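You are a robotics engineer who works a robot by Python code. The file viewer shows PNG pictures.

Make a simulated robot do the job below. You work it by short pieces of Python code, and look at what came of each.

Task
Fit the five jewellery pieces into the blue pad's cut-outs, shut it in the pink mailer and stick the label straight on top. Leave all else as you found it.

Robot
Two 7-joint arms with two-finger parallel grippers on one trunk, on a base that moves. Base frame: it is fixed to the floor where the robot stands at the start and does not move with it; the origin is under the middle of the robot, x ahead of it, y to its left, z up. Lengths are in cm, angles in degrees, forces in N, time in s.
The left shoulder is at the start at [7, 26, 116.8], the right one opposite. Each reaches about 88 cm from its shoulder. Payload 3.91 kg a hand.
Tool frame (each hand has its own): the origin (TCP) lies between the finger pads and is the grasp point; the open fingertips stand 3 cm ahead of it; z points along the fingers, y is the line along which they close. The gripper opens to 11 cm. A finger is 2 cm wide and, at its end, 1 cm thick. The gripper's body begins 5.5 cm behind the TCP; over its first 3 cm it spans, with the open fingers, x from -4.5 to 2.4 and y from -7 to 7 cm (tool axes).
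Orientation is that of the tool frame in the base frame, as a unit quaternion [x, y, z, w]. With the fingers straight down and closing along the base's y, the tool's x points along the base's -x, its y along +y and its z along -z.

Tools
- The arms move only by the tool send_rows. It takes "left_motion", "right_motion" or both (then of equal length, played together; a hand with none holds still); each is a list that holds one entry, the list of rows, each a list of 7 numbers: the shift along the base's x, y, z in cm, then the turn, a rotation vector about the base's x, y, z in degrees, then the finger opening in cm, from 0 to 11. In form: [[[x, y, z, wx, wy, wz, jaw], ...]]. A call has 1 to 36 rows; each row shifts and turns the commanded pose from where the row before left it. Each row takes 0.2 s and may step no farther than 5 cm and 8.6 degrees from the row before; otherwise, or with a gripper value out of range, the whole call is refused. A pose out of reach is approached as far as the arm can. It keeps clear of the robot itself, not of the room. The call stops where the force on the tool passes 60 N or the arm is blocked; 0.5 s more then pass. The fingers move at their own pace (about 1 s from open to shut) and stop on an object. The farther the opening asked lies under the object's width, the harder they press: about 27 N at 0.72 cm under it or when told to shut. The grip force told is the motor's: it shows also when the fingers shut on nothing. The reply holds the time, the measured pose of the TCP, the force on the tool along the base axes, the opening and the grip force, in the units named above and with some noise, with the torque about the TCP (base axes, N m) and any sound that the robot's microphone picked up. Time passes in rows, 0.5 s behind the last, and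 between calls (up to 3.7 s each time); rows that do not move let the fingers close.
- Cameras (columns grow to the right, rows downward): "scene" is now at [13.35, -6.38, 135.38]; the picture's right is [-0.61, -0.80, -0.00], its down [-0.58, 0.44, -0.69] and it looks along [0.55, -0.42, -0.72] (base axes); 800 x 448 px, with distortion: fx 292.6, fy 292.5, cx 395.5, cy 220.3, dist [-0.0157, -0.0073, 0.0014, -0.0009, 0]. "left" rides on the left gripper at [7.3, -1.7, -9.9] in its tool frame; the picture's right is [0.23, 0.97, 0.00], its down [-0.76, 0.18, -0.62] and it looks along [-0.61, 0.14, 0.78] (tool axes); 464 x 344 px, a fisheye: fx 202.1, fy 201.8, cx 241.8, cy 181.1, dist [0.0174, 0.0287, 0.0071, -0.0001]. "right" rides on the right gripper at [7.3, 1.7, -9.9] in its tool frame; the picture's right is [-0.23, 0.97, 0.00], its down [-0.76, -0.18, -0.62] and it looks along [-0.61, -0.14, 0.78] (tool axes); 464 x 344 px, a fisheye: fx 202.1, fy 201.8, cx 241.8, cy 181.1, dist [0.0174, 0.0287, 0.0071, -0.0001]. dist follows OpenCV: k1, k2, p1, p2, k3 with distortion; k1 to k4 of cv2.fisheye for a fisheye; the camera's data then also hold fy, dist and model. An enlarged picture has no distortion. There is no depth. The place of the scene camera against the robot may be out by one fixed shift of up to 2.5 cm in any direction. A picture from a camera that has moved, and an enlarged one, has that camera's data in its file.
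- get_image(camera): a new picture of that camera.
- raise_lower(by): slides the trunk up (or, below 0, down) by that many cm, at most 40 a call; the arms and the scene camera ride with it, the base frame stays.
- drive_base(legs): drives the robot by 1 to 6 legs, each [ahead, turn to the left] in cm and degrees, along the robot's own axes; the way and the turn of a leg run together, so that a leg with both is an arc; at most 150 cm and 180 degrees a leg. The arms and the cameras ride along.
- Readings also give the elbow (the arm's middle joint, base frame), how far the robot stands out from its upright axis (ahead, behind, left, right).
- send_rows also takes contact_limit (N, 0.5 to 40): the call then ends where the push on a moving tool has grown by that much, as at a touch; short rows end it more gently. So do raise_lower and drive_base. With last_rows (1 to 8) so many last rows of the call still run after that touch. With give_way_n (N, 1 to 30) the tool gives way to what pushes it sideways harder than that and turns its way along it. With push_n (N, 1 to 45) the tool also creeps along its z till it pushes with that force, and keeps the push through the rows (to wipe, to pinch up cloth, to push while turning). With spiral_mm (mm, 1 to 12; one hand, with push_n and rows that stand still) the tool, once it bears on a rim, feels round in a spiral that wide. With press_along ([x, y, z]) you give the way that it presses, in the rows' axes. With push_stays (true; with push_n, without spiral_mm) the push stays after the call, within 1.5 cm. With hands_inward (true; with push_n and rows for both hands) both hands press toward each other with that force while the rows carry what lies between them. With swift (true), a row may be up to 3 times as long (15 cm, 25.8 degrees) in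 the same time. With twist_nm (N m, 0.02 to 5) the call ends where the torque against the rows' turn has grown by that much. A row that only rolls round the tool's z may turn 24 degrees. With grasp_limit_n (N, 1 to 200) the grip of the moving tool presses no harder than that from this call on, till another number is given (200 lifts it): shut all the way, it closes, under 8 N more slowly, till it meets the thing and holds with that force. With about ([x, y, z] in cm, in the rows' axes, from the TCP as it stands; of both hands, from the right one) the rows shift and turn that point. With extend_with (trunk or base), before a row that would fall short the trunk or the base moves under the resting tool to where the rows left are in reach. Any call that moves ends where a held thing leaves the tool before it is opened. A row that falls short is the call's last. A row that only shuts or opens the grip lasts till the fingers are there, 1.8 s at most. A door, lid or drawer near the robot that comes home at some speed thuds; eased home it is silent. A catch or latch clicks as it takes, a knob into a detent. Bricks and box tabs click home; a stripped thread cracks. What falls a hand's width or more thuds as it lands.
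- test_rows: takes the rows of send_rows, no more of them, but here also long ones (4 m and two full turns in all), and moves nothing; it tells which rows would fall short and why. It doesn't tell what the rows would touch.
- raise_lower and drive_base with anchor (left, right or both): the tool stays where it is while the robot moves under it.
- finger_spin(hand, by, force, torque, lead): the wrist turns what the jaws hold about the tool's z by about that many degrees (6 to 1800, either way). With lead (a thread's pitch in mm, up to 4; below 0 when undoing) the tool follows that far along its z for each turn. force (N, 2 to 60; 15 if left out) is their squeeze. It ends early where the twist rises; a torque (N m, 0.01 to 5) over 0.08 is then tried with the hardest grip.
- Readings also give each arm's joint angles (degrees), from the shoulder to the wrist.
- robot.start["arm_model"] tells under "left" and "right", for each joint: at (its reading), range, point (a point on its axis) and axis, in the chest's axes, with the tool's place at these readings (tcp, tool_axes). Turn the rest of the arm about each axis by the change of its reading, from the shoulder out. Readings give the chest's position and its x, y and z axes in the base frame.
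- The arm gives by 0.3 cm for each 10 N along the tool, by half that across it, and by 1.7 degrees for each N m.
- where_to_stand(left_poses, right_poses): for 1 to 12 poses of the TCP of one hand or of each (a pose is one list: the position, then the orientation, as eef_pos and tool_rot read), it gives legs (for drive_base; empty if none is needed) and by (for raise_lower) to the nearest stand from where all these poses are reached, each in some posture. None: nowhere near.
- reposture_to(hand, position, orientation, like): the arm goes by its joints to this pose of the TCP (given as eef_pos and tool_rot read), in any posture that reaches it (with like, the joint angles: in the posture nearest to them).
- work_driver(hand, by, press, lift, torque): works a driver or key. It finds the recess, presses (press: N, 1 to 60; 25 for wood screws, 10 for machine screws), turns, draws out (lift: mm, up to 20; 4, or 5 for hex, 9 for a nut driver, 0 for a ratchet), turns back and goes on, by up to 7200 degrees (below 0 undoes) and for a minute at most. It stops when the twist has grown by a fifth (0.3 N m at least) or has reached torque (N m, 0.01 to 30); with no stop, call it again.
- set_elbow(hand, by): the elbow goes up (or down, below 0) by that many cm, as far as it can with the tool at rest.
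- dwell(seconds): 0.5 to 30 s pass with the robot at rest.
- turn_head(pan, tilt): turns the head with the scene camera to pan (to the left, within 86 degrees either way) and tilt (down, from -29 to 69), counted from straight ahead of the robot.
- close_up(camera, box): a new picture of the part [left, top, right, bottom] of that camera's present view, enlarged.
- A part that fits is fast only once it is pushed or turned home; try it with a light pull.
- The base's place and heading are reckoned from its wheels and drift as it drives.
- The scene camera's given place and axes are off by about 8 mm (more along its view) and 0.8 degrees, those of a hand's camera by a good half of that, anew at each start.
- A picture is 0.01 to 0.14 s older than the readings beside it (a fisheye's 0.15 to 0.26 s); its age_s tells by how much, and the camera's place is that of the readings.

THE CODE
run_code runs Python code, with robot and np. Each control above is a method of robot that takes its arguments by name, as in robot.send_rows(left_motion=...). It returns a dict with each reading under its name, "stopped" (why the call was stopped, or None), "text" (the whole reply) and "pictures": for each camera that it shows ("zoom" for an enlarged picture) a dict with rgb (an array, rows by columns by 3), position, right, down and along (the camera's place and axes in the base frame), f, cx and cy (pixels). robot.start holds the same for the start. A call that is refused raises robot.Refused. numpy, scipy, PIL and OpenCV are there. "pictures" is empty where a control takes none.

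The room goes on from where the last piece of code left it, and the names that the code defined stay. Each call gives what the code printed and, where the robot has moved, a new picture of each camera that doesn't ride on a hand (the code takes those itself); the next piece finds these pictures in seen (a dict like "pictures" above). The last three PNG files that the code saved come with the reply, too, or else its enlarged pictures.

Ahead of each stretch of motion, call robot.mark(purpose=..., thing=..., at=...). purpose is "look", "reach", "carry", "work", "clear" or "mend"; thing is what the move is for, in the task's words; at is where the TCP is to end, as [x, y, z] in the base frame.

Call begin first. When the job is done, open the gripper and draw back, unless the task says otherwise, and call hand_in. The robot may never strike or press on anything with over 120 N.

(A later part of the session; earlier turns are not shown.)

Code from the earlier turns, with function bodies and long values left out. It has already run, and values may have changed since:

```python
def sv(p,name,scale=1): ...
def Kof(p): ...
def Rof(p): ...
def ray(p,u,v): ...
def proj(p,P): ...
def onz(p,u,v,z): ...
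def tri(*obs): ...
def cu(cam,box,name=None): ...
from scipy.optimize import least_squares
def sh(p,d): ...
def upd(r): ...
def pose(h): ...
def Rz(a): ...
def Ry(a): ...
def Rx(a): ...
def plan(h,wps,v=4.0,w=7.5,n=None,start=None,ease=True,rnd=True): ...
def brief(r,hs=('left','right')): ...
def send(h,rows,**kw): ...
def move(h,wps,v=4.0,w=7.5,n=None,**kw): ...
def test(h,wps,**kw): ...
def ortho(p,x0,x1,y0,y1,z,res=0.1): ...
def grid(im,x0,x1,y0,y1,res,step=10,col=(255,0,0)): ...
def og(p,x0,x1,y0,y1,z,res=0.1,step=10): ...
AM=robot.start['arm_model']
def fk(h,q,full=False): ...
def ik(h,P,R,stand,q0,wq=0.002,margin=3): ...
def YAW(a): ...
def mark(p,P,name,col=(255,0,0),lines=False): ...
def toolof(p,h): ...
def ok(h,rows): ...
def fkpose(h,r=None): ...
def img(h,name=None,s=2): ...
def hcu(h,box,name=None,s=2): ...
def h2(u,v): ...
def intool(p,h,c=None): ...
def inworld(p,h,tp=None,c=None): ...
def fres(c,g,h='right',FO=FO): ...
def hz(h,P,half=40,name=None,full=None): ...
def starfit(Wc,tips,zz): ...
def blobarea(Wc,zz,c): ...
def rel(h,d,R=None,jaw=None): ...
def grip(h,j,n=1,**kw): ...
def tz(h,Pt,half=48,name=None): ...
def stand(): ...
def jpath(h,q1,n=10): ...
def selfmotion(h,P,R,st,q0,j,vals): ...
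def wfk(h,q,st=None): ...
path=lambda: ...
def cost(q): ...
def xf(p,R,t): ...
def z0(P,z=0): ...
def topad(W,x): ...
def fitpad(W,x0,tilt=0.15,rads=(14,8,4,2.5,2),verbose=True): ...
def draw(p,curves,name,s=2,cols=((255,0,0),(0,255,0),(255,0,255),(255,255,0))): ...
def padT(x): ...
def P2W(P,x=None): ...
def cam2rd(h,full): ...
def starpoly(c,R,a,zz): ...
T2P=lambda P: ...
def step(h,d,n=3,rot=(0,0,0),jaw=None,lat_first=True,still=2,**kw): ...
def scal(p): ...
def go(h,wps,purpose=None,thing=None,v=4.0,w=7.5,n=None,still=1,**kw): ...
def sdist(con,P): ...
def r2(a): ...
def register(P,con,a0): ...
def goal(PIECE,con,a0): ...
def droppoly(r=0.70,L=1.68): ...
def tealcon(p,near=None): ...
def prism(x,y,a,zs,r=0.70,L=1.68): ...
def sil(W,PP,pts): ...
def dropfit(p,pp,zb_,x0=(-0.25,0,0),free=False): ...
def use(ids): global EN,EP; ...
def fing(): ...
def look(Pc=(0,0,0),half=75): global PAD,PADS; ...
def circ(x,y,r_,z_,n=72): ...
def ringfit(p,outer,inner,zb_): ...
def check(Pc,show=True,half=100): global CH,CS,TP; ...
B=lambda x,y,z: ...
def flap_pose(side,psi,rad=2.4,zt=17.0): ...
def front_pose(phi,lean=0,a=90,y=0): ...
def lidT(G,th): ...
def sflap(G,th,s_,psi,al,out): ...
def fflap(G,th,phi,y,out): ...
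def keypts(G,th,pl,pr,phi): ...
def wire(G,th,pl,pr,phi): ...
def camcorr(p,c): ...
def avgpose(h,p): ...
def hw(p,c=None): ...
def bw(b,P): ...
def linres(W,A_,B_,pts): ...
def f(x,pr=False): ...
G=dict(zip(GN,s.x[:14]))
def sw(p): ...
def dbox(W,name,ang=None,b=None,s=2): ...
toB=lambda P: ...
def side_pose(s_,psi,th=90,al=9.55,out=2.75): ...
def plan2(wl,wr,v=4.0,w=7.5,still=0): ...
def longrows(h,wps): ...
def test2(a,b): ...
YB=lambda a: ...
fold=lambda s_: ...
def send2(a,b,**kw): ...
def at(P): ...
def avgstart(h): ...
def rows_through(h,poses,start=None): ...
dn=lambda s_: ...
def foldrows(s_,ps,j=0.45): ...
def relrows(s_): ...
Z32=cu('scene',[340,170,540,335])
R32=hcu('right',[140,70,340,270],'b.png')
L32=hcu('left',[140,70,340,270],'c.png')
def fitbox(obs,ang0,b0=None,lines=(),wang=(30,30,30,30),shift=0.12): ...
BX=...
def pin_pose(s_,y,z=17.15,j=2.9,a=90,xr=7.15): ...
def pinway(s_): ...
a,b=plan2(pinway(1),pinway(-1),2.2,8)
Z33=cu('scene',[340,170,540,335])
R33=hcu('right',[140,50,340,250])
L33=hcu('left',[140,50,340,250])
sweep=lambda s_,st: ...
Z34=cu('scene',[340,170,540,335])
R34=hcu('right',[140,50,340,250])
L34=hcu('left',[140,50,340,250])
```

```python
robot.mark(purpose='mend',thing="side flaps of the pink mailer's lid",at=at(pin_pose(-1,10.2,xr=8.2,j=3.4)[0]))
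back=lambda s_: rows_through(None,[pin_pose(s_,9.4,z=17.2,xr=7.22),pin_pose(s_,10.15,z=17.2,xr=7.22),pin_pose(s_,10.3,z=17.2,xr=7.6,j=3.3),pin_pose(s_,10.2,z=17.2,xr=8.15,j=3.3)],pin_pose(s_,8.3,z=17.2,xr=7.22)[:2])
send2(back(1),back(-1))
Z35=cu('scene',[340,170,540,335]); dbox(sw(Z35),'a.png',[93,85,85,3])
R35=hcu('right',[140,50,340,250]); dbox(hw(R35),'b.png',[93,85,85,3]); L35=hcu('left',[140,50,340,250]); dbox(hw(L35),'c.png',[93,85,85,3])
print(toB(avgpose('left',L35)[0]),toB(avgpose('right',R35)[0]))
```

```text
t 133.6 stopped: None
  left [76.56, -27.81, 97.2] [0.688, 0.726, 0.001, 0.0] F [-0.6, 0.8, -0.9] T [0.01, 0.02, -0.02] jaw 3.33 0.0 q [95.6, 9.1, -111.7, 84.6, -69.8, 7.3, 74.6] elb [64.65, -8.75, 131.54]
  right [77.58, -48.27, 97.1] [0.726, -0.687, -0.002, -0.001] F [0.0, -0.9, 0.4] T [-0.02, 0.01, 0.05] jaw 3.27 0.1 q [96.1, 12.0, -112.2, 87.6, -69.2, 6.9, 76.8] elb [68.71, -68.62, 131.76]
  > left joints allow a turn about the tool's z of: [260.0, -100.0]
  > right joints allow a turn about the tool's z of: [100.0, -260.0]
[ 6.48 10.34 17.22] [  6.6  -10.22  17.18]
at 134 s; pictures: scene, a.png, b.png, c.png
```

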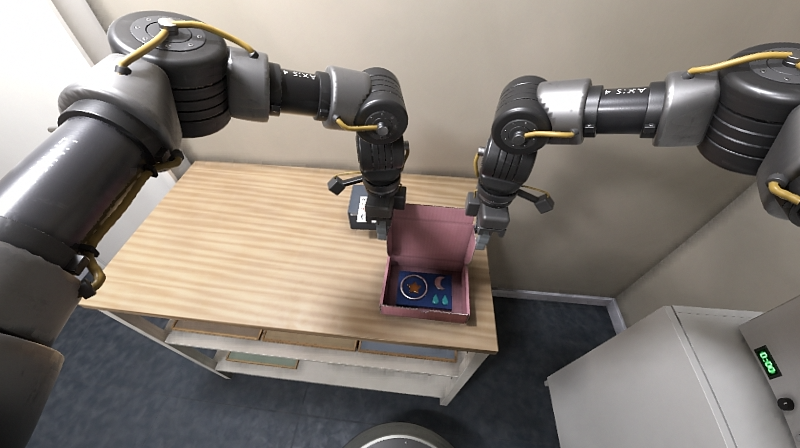

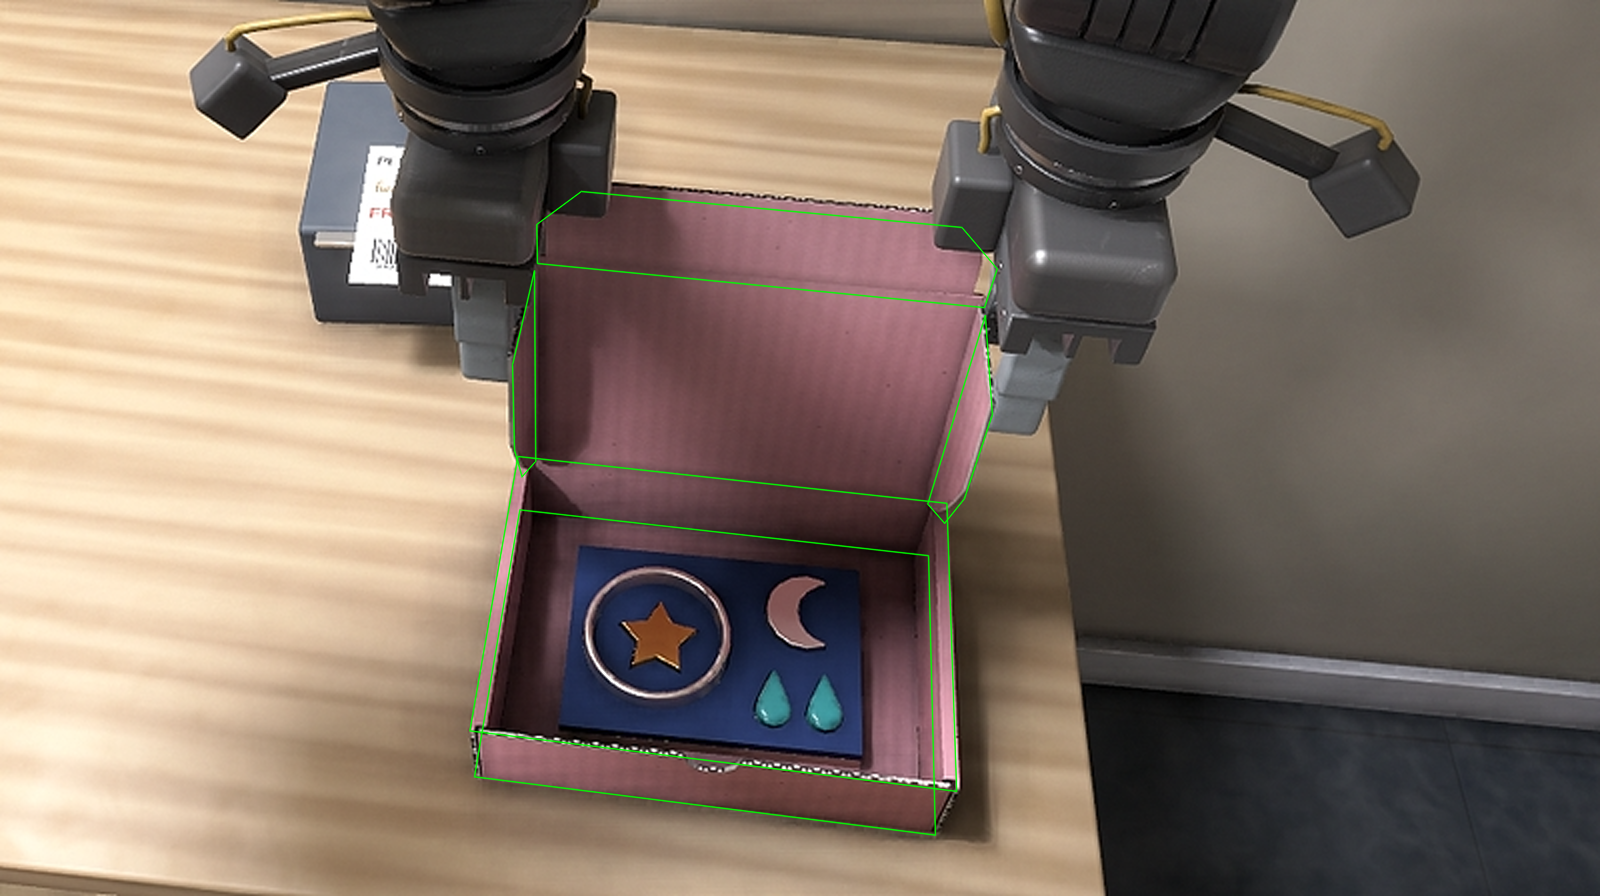

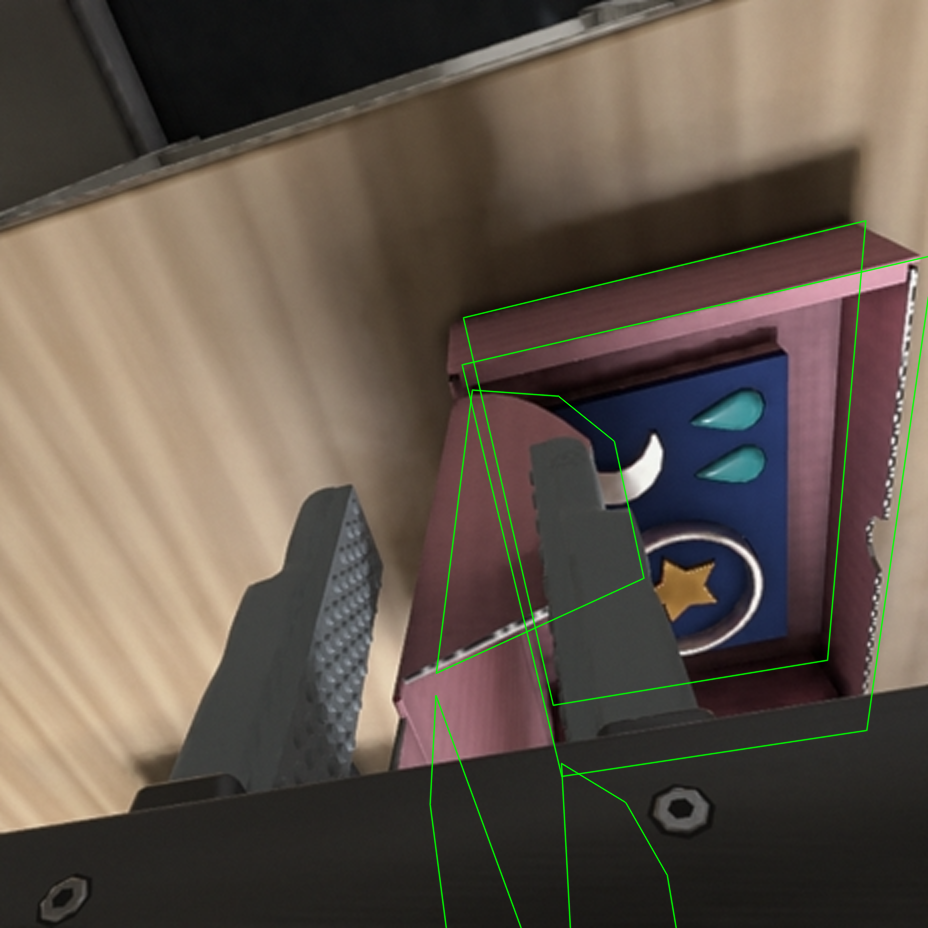

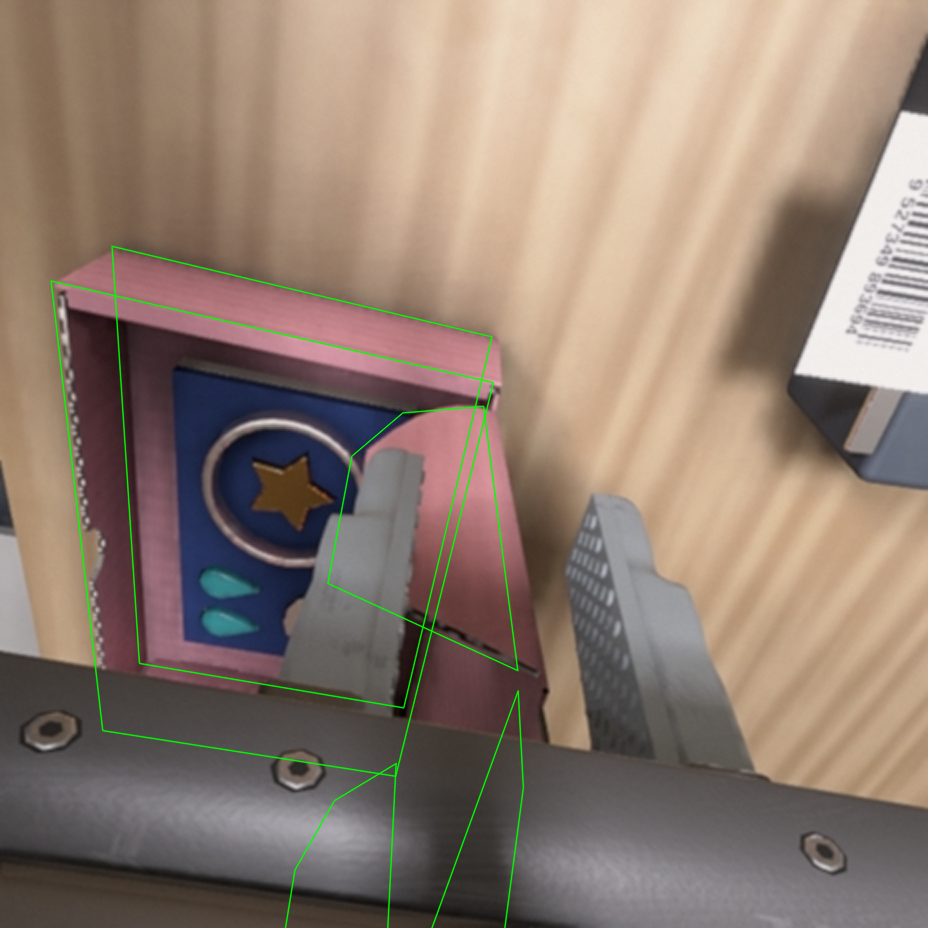

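```python
robot.mark(purpose='work',thing="side flaps of the pink mailer's lid",at=at(pin_pose(-1,8.3)[0]))
seq=((10.15,8.6,3.75),(9.8,8.6,3.75),(9.4,8.6,3.75),(9.1,8.3,3.4),(8.9,7.9,3.0),(8.6,7.55,2.6),(8.25,7.5,2.6))
sw2=lambda s_: rows_through(None,[pin_pose(s_,y_,z=17.2,xr=x_,j=j_) for y_,x_,j_ in seq],pin_pose(s_,10.2,z=17.2,xr=8.15,j=3.3)[:2])
r=send2(sw2(1),sw2(-1),contact_limit=10)
A_=[94,122,122,3]
Z36=cu('scene',[340,170,540,335]); dbox(sw(Z36),'a.png',A_)
R36=hcu('right',[140,50,340,250]); dbox(hw(R36),'b.png',A_); L36=hcu('left',[140,50,340,250]); dbox(hw(L36),'c.png',A_)
print(toB(avgpose('left',L36)[0]),toB(avgpose('right',R36)[0]))
```

```text
t 135.5 stopped: None
  left [76.23, -29.83, 97.22] [0.689, 0.725, 0.002, -0.002] F [0.1, 0.8, 0.0] T [0.04, 0.0, 0.02] jaw 2.62 0.1 q [95.3, 6.3, -111.1, 83.3, -70.5, 7.5, 76.0] elb [64.94, -10.56, 131.68]
  right [77.2, -46.29, 97.02] [0.726, -0.688, -0.001, 0.001] F [-0.4, -0.6, 0.3] T [-0.05, 0.02, 0.0] jaw 2.58 0.0 q [95.6, 9.4, -111.7, 86.1, -69.8, 7.1, 78.0] elb [69.14, -67.13, 131.31]
  > left joints allow a turn about the tool's z of: [260.0, -100.0]
  > right joints allow a turn about the tool's z of: [100.0, -260.0]
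[ 6.08  8.28 17.28] [ 6.2  -8.32 17.06]
at 136 s; pictures: scene, a.png, b.png, c.png
```

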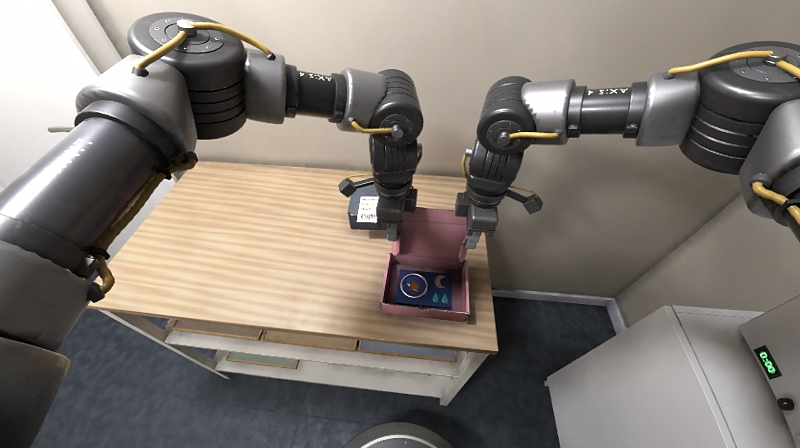

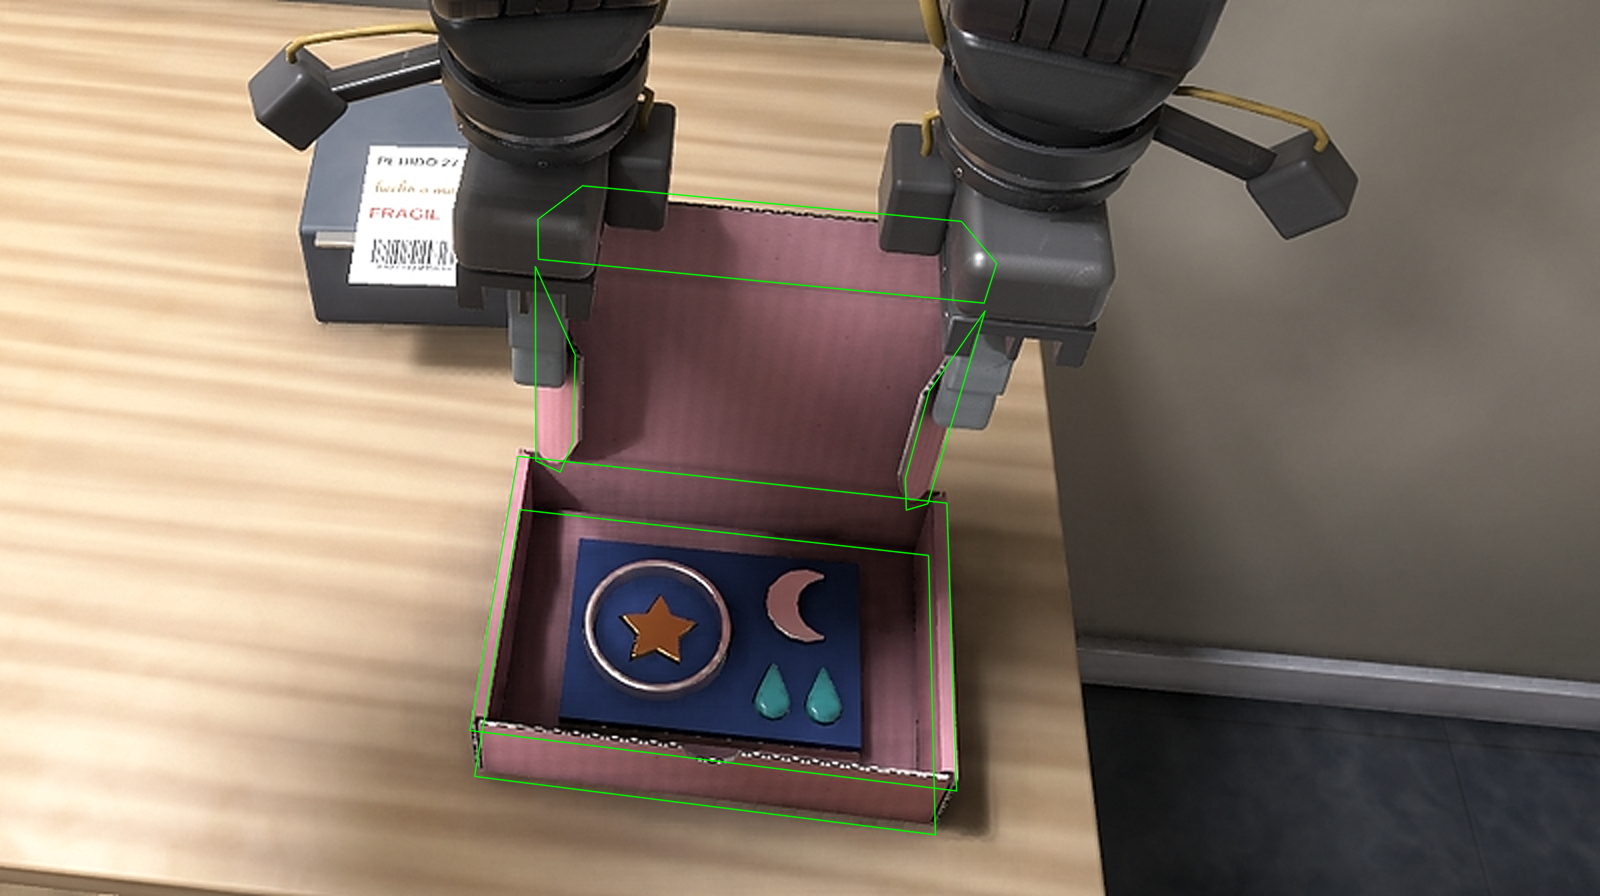

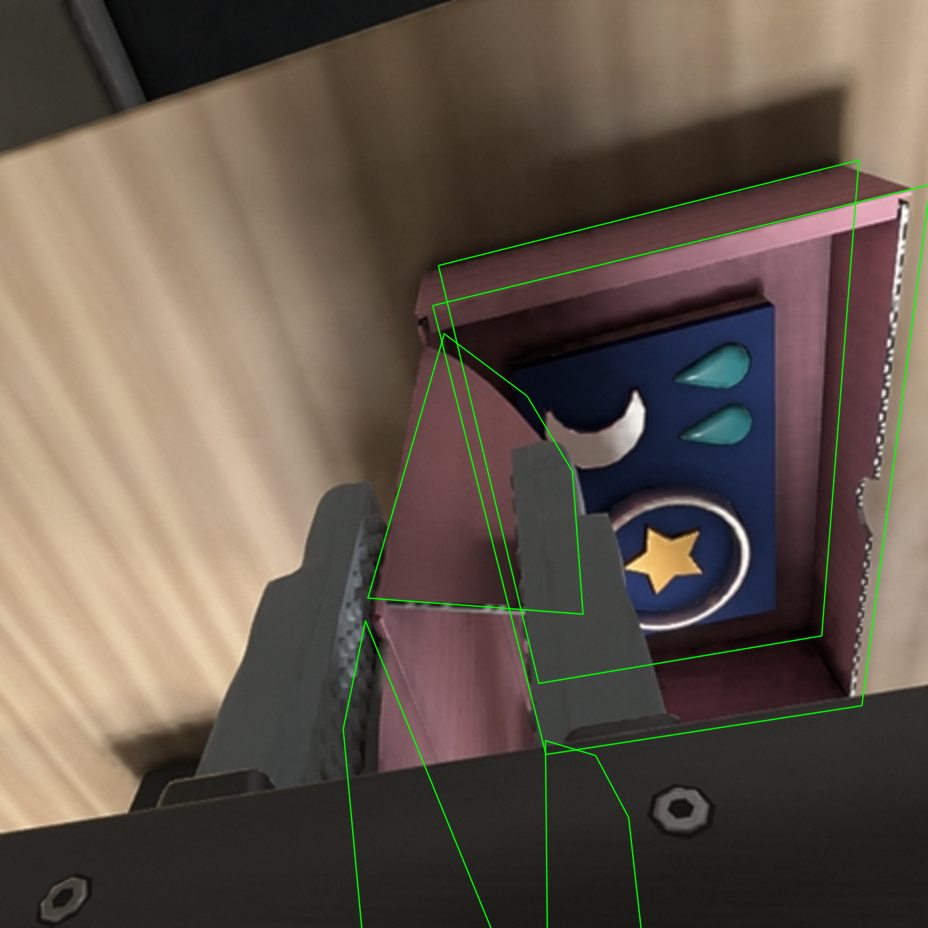

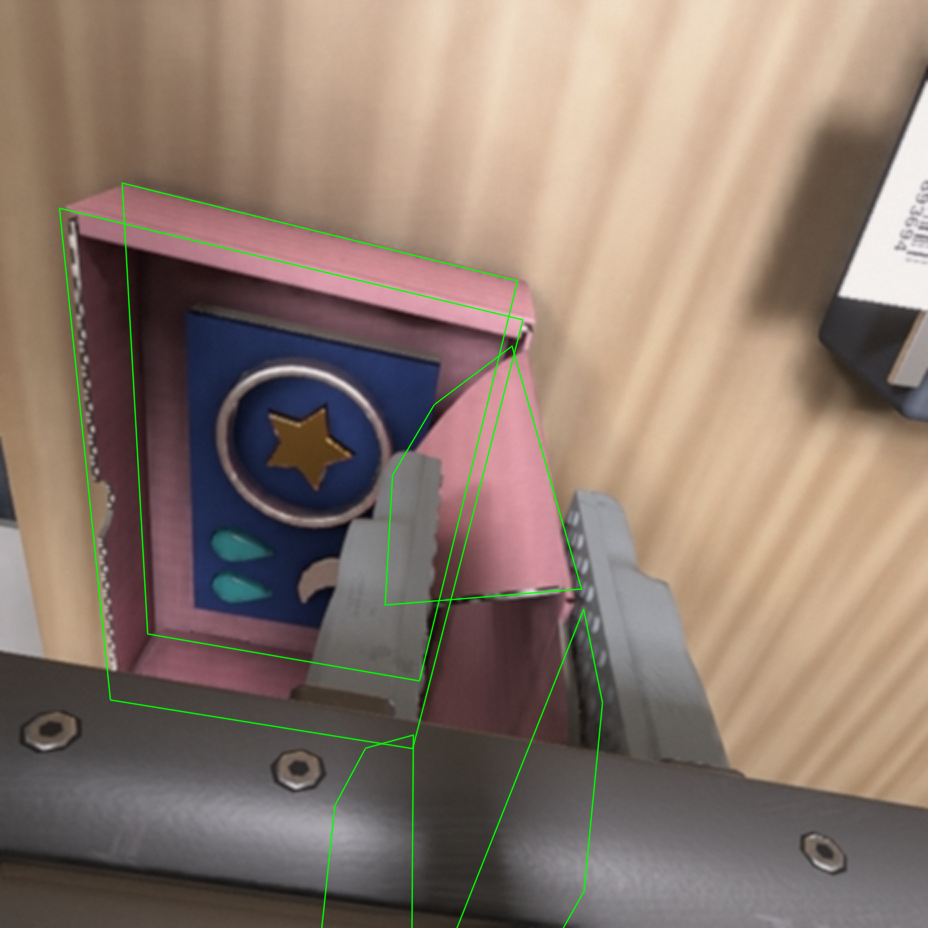

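```python
seq=((8.15,7.45,2.1),(8.05,7.4,1.6),(7.95,7.35,1.1),(7.9,7.25,0.55),(7.9,7.25,0.55),(7.9,7.25,0.55))
pn=lambda s_: rows_through(None,[pin_pose(s_,y_,z=17.2,xr=x_,j=j_) for y_,x_,j_ in seq],pin_pose(s_,8.25,z=17.2,xr=7.5,j=2.6)[:2])
r=send2(pn(1),pn(-1),contact_limit=12,grasp_limit_n=10)
A_=[91,168,168,3]
Z37=cu('scene',[340,170,540,335]); sv(Z37,'a.png',2)
R37=hcu('right',[170,90,310,230],'b.png'); L37=hcu('left',[170,90,310,230],'c.png')
```

```text
t 137.4 stopped: None
  left [77.06, -30.12, 97.19] [0.69, 0.724, -0.002, -0.001] F [-0.4, -0.5, 1.1] T [0.07, 0.07, -0.1] jaw 0.43 13.8 q [95.1, 5.4, -111.3, 80.3, -70.3, 8.6, 74.1] elb [65.14, -11.21, 131.01]
  right [77.85, -45.82, 97.16] [0.727, -0.687, 0.001, 0.001] F [-0.4, 0.6, 0.9] T [0.02, 0.02, 0.01] jaw 0.44 12.9 q [95.5, 8.3, -111.8, 83.7, -69.7, 7.7, 76.7] elb [69.14, -66.74, 131.43]
  > left_mean force: [-0.04, 0.87, 0.38]
  > right_mean force: [0.14, -0.7, 0.58]
  > left joints allow a turn about the tool's z of: [260.0, -100.0]
  > right joints allow a turn about the tool's z of: [100.0, -260.0]
at 137 s; pictures: scene, a.png, b.png, c.png
```

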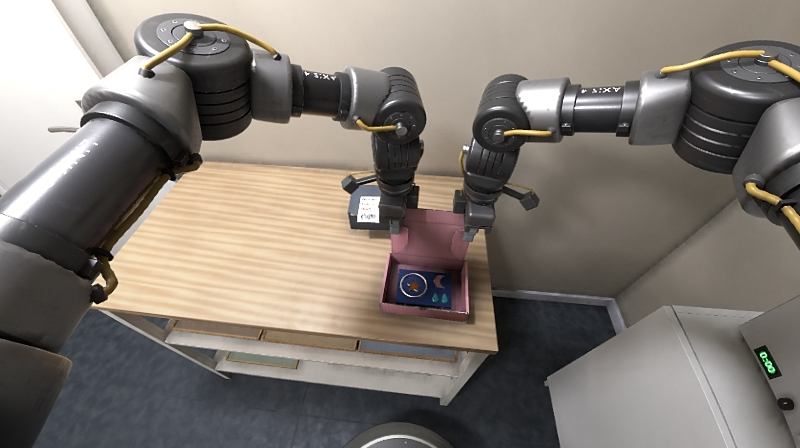

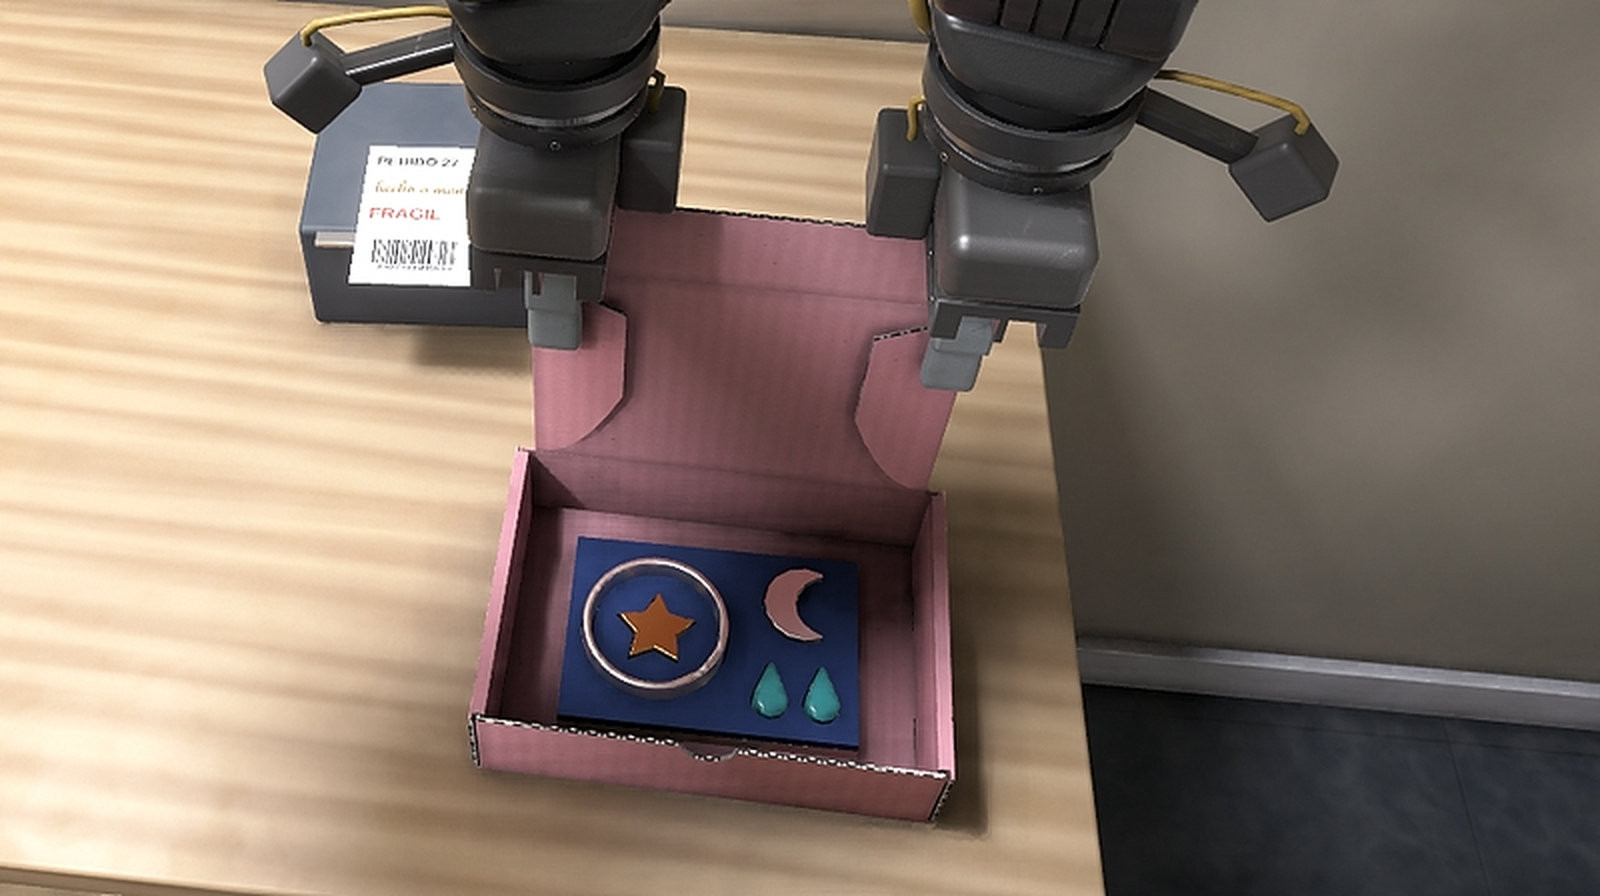

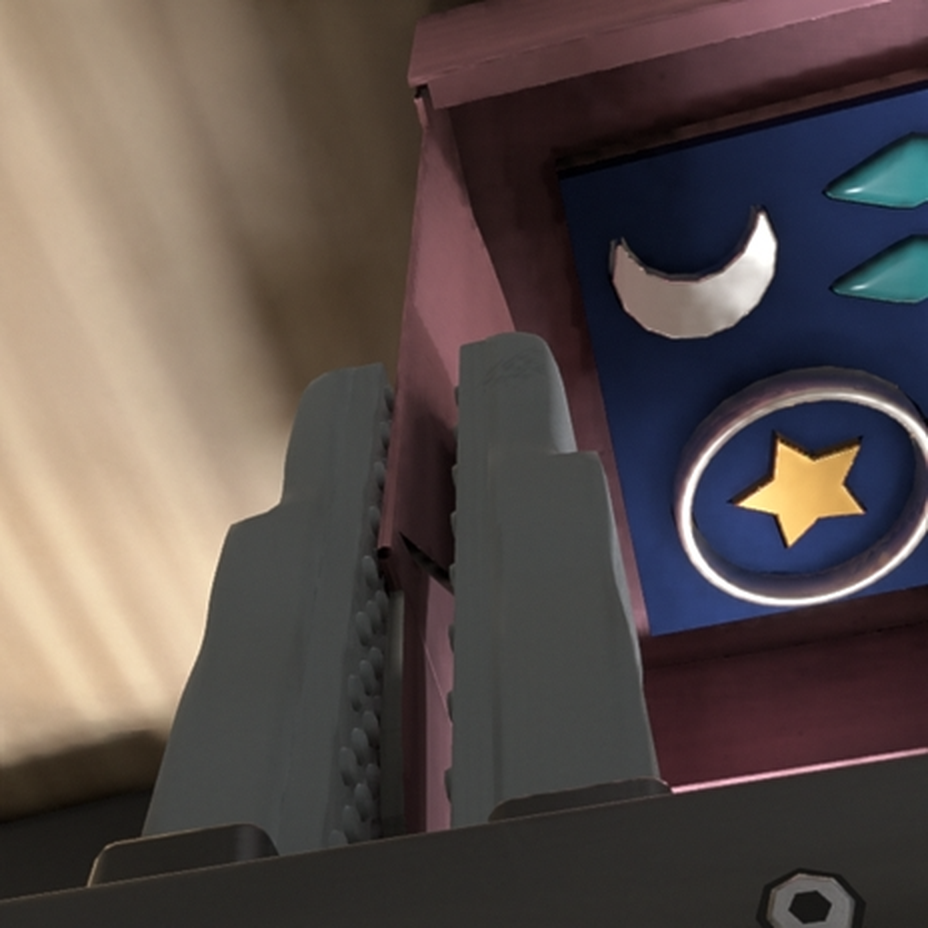

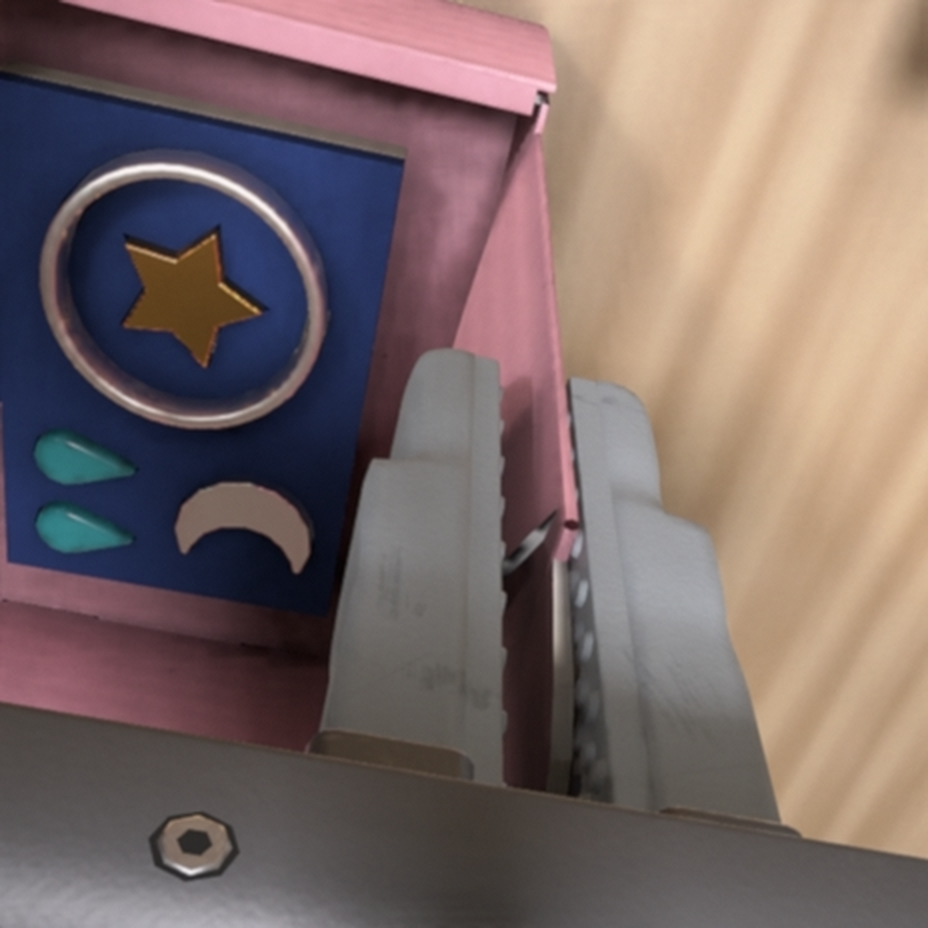

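```python
print(G, BX)
p=cu('scene',[340,170,540,335],'a.png')
```

```text
{'Wd': np.float64(6.6383530973497695), 'Wy': np.float64(9.656115317030121), 'Wi': np.float64(9.014688279487846), 'Hw': np.float64(4.665638762168488), 'hx': 6.52, 'hz': 4.62, 'L': np.float64(13.04595575750265), 'Yl': np.float64(8.73150690739078), 'Yc': 8.82, 'At': np.float64(11.235430733777267), 'Ak': np.float64(5.783013359776422), 'Ar': np.float64(12.613638836920924), 'Wf': 3.8, 'F': np.float64(4.37242266765352)} [ 70.54 -38.34   2.98]
at 137 s; pictures: a.png
```

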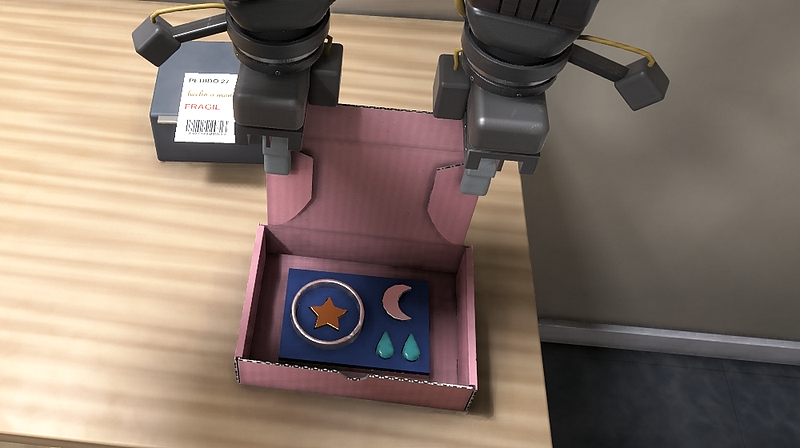

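```python
a=rows_through('left',[pin_pose(1,7.9,z=17.2,j=j,xr=x) for j,x in ((1.4,7.35),(2.7,7.5),(4.0,7.6),(5.3,7.65))],start=pin_pose(1,7.9,z=17.2,xr=7.25,j=0.55)[:2])
b=rows_through('right',[pin_pose(-1,7.9,z=17.2,j=j,xr=x) for j,x in ((1.4,7.35),(2.7,7.5),(4.0,7.6),(5.3,7.65))],start=pin_pose(-1,7.9,z=17.2,xr=7.25,j=0.55)[:2])
if test2(a,b):
    robot.mark(purpose='clear',thing='side flaps of the pink mailer',at=at(pin_pose(1,7.9,z=17.2,j=5.3,xr=7.65)[0]))
    r=send2(a,b)
    ps=cu('scene',[340,170,540,335]); sv(ps,'a.png',2)
    pl=img('left','l.png'); pr=img('right','r.png')
print(AM['left']['range'],AM['right']['range'])
```

```text
every row is in reach
t 138.8 stopped: None
  left [75.11, -30.3, 97.09] [0.689, 0.725, 0.001, 0.001] F [0.0, 0.7, 0.3] T [0.02, 0.0, 0.02] jaw 5.32 0.1 q [94.9, 6.8, -110.0, 86.1, -70.9, 6.1, 78.3] elb [64.96, -10.37, 131.19]
  right [75.99, -46.05, 97.1] [0.727, -0.686, 0.001, 0.002] F [-0.2, 1.4, -0.3] T [0.02, -0.02, 0.0] jaw 5.28 0.2 q [95.4, 9.6, -110.7, 89.2, -70.4, 5.6, 80.5] elb [68.95, -67.24, 131.17]
  > left joints allow a turn about the tool's z of: [260.0, -90.0]
  > right joints allow a turn about the tool's z of: [90.0, -270.0]
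[[-66.0, 170.0], [-23.0, 147.0], [-147.0, 147.0], [2.0, 144.0], [-84.0, 84.0], [-115.0, 115.0], [-172.0, 172.0]] [[-66.0, 170.0], [-23.0, 147.0], [-147.0, 147.0], [2.0, 144.0], [-84.0, 84.0], [-115.0, 115.0], [-172.0, 172.0]]
at 139 s; pictures: scene, a.png, l.png, r.png
```

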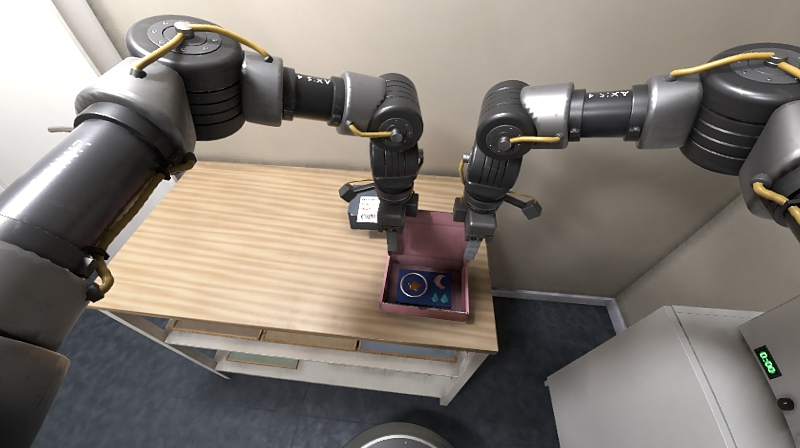

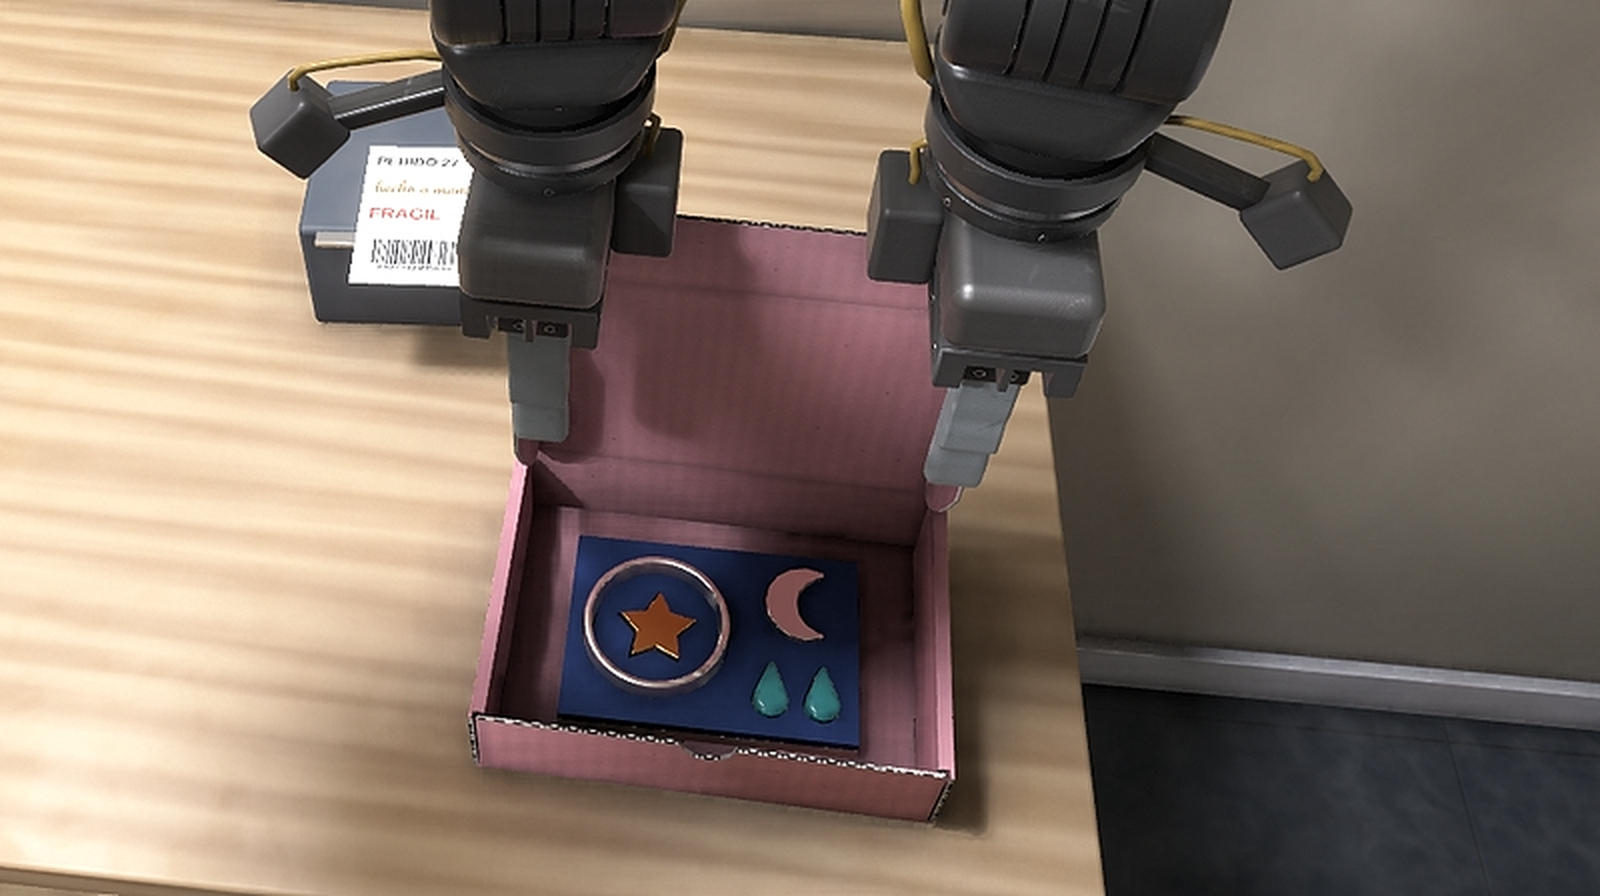

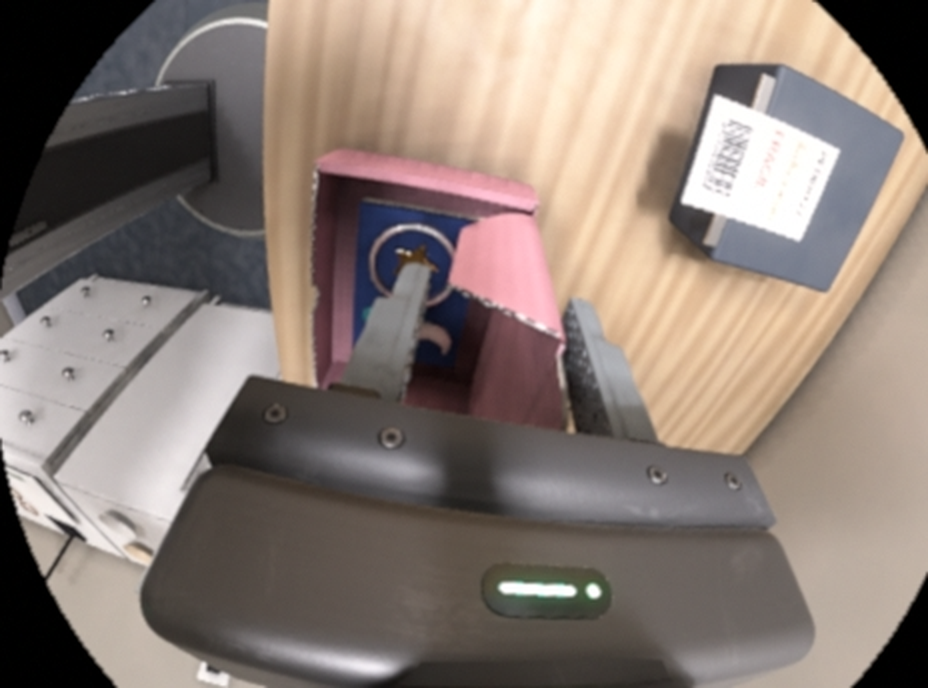

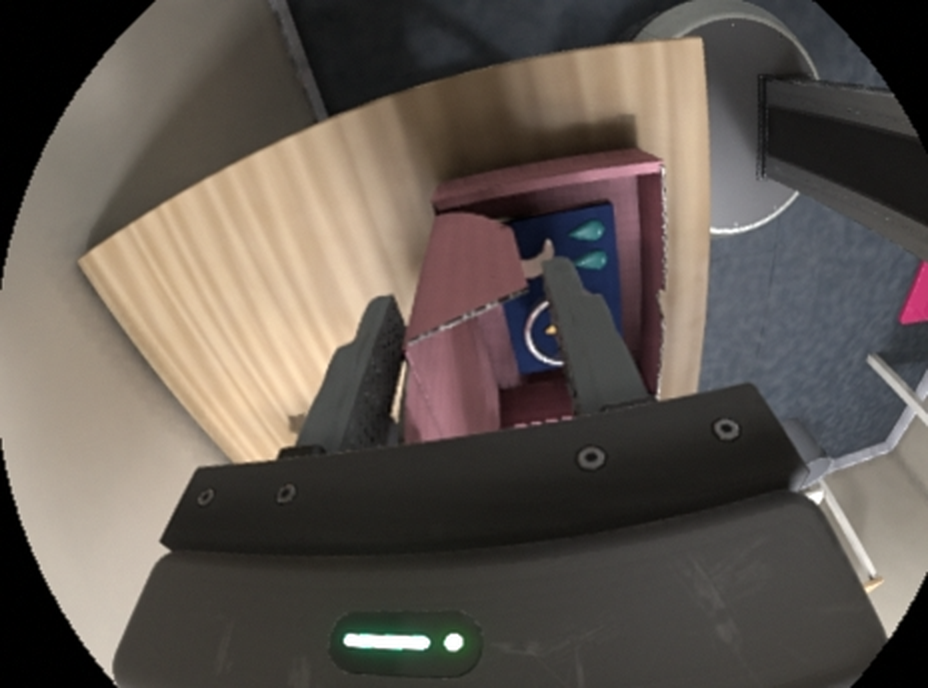

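```python
cl=hcu('left',[140,60,310,200],'l.png'); cr=hcu('right',[180,60,350,200],'r.png')
WL,WR,WS=hw(cl),hw(cr),sw(ps)
dbox(WS,'a.png',ang=[90,95,95,3])
```

```text
at 139 s; pictures: l.png, r.png, a.png
```

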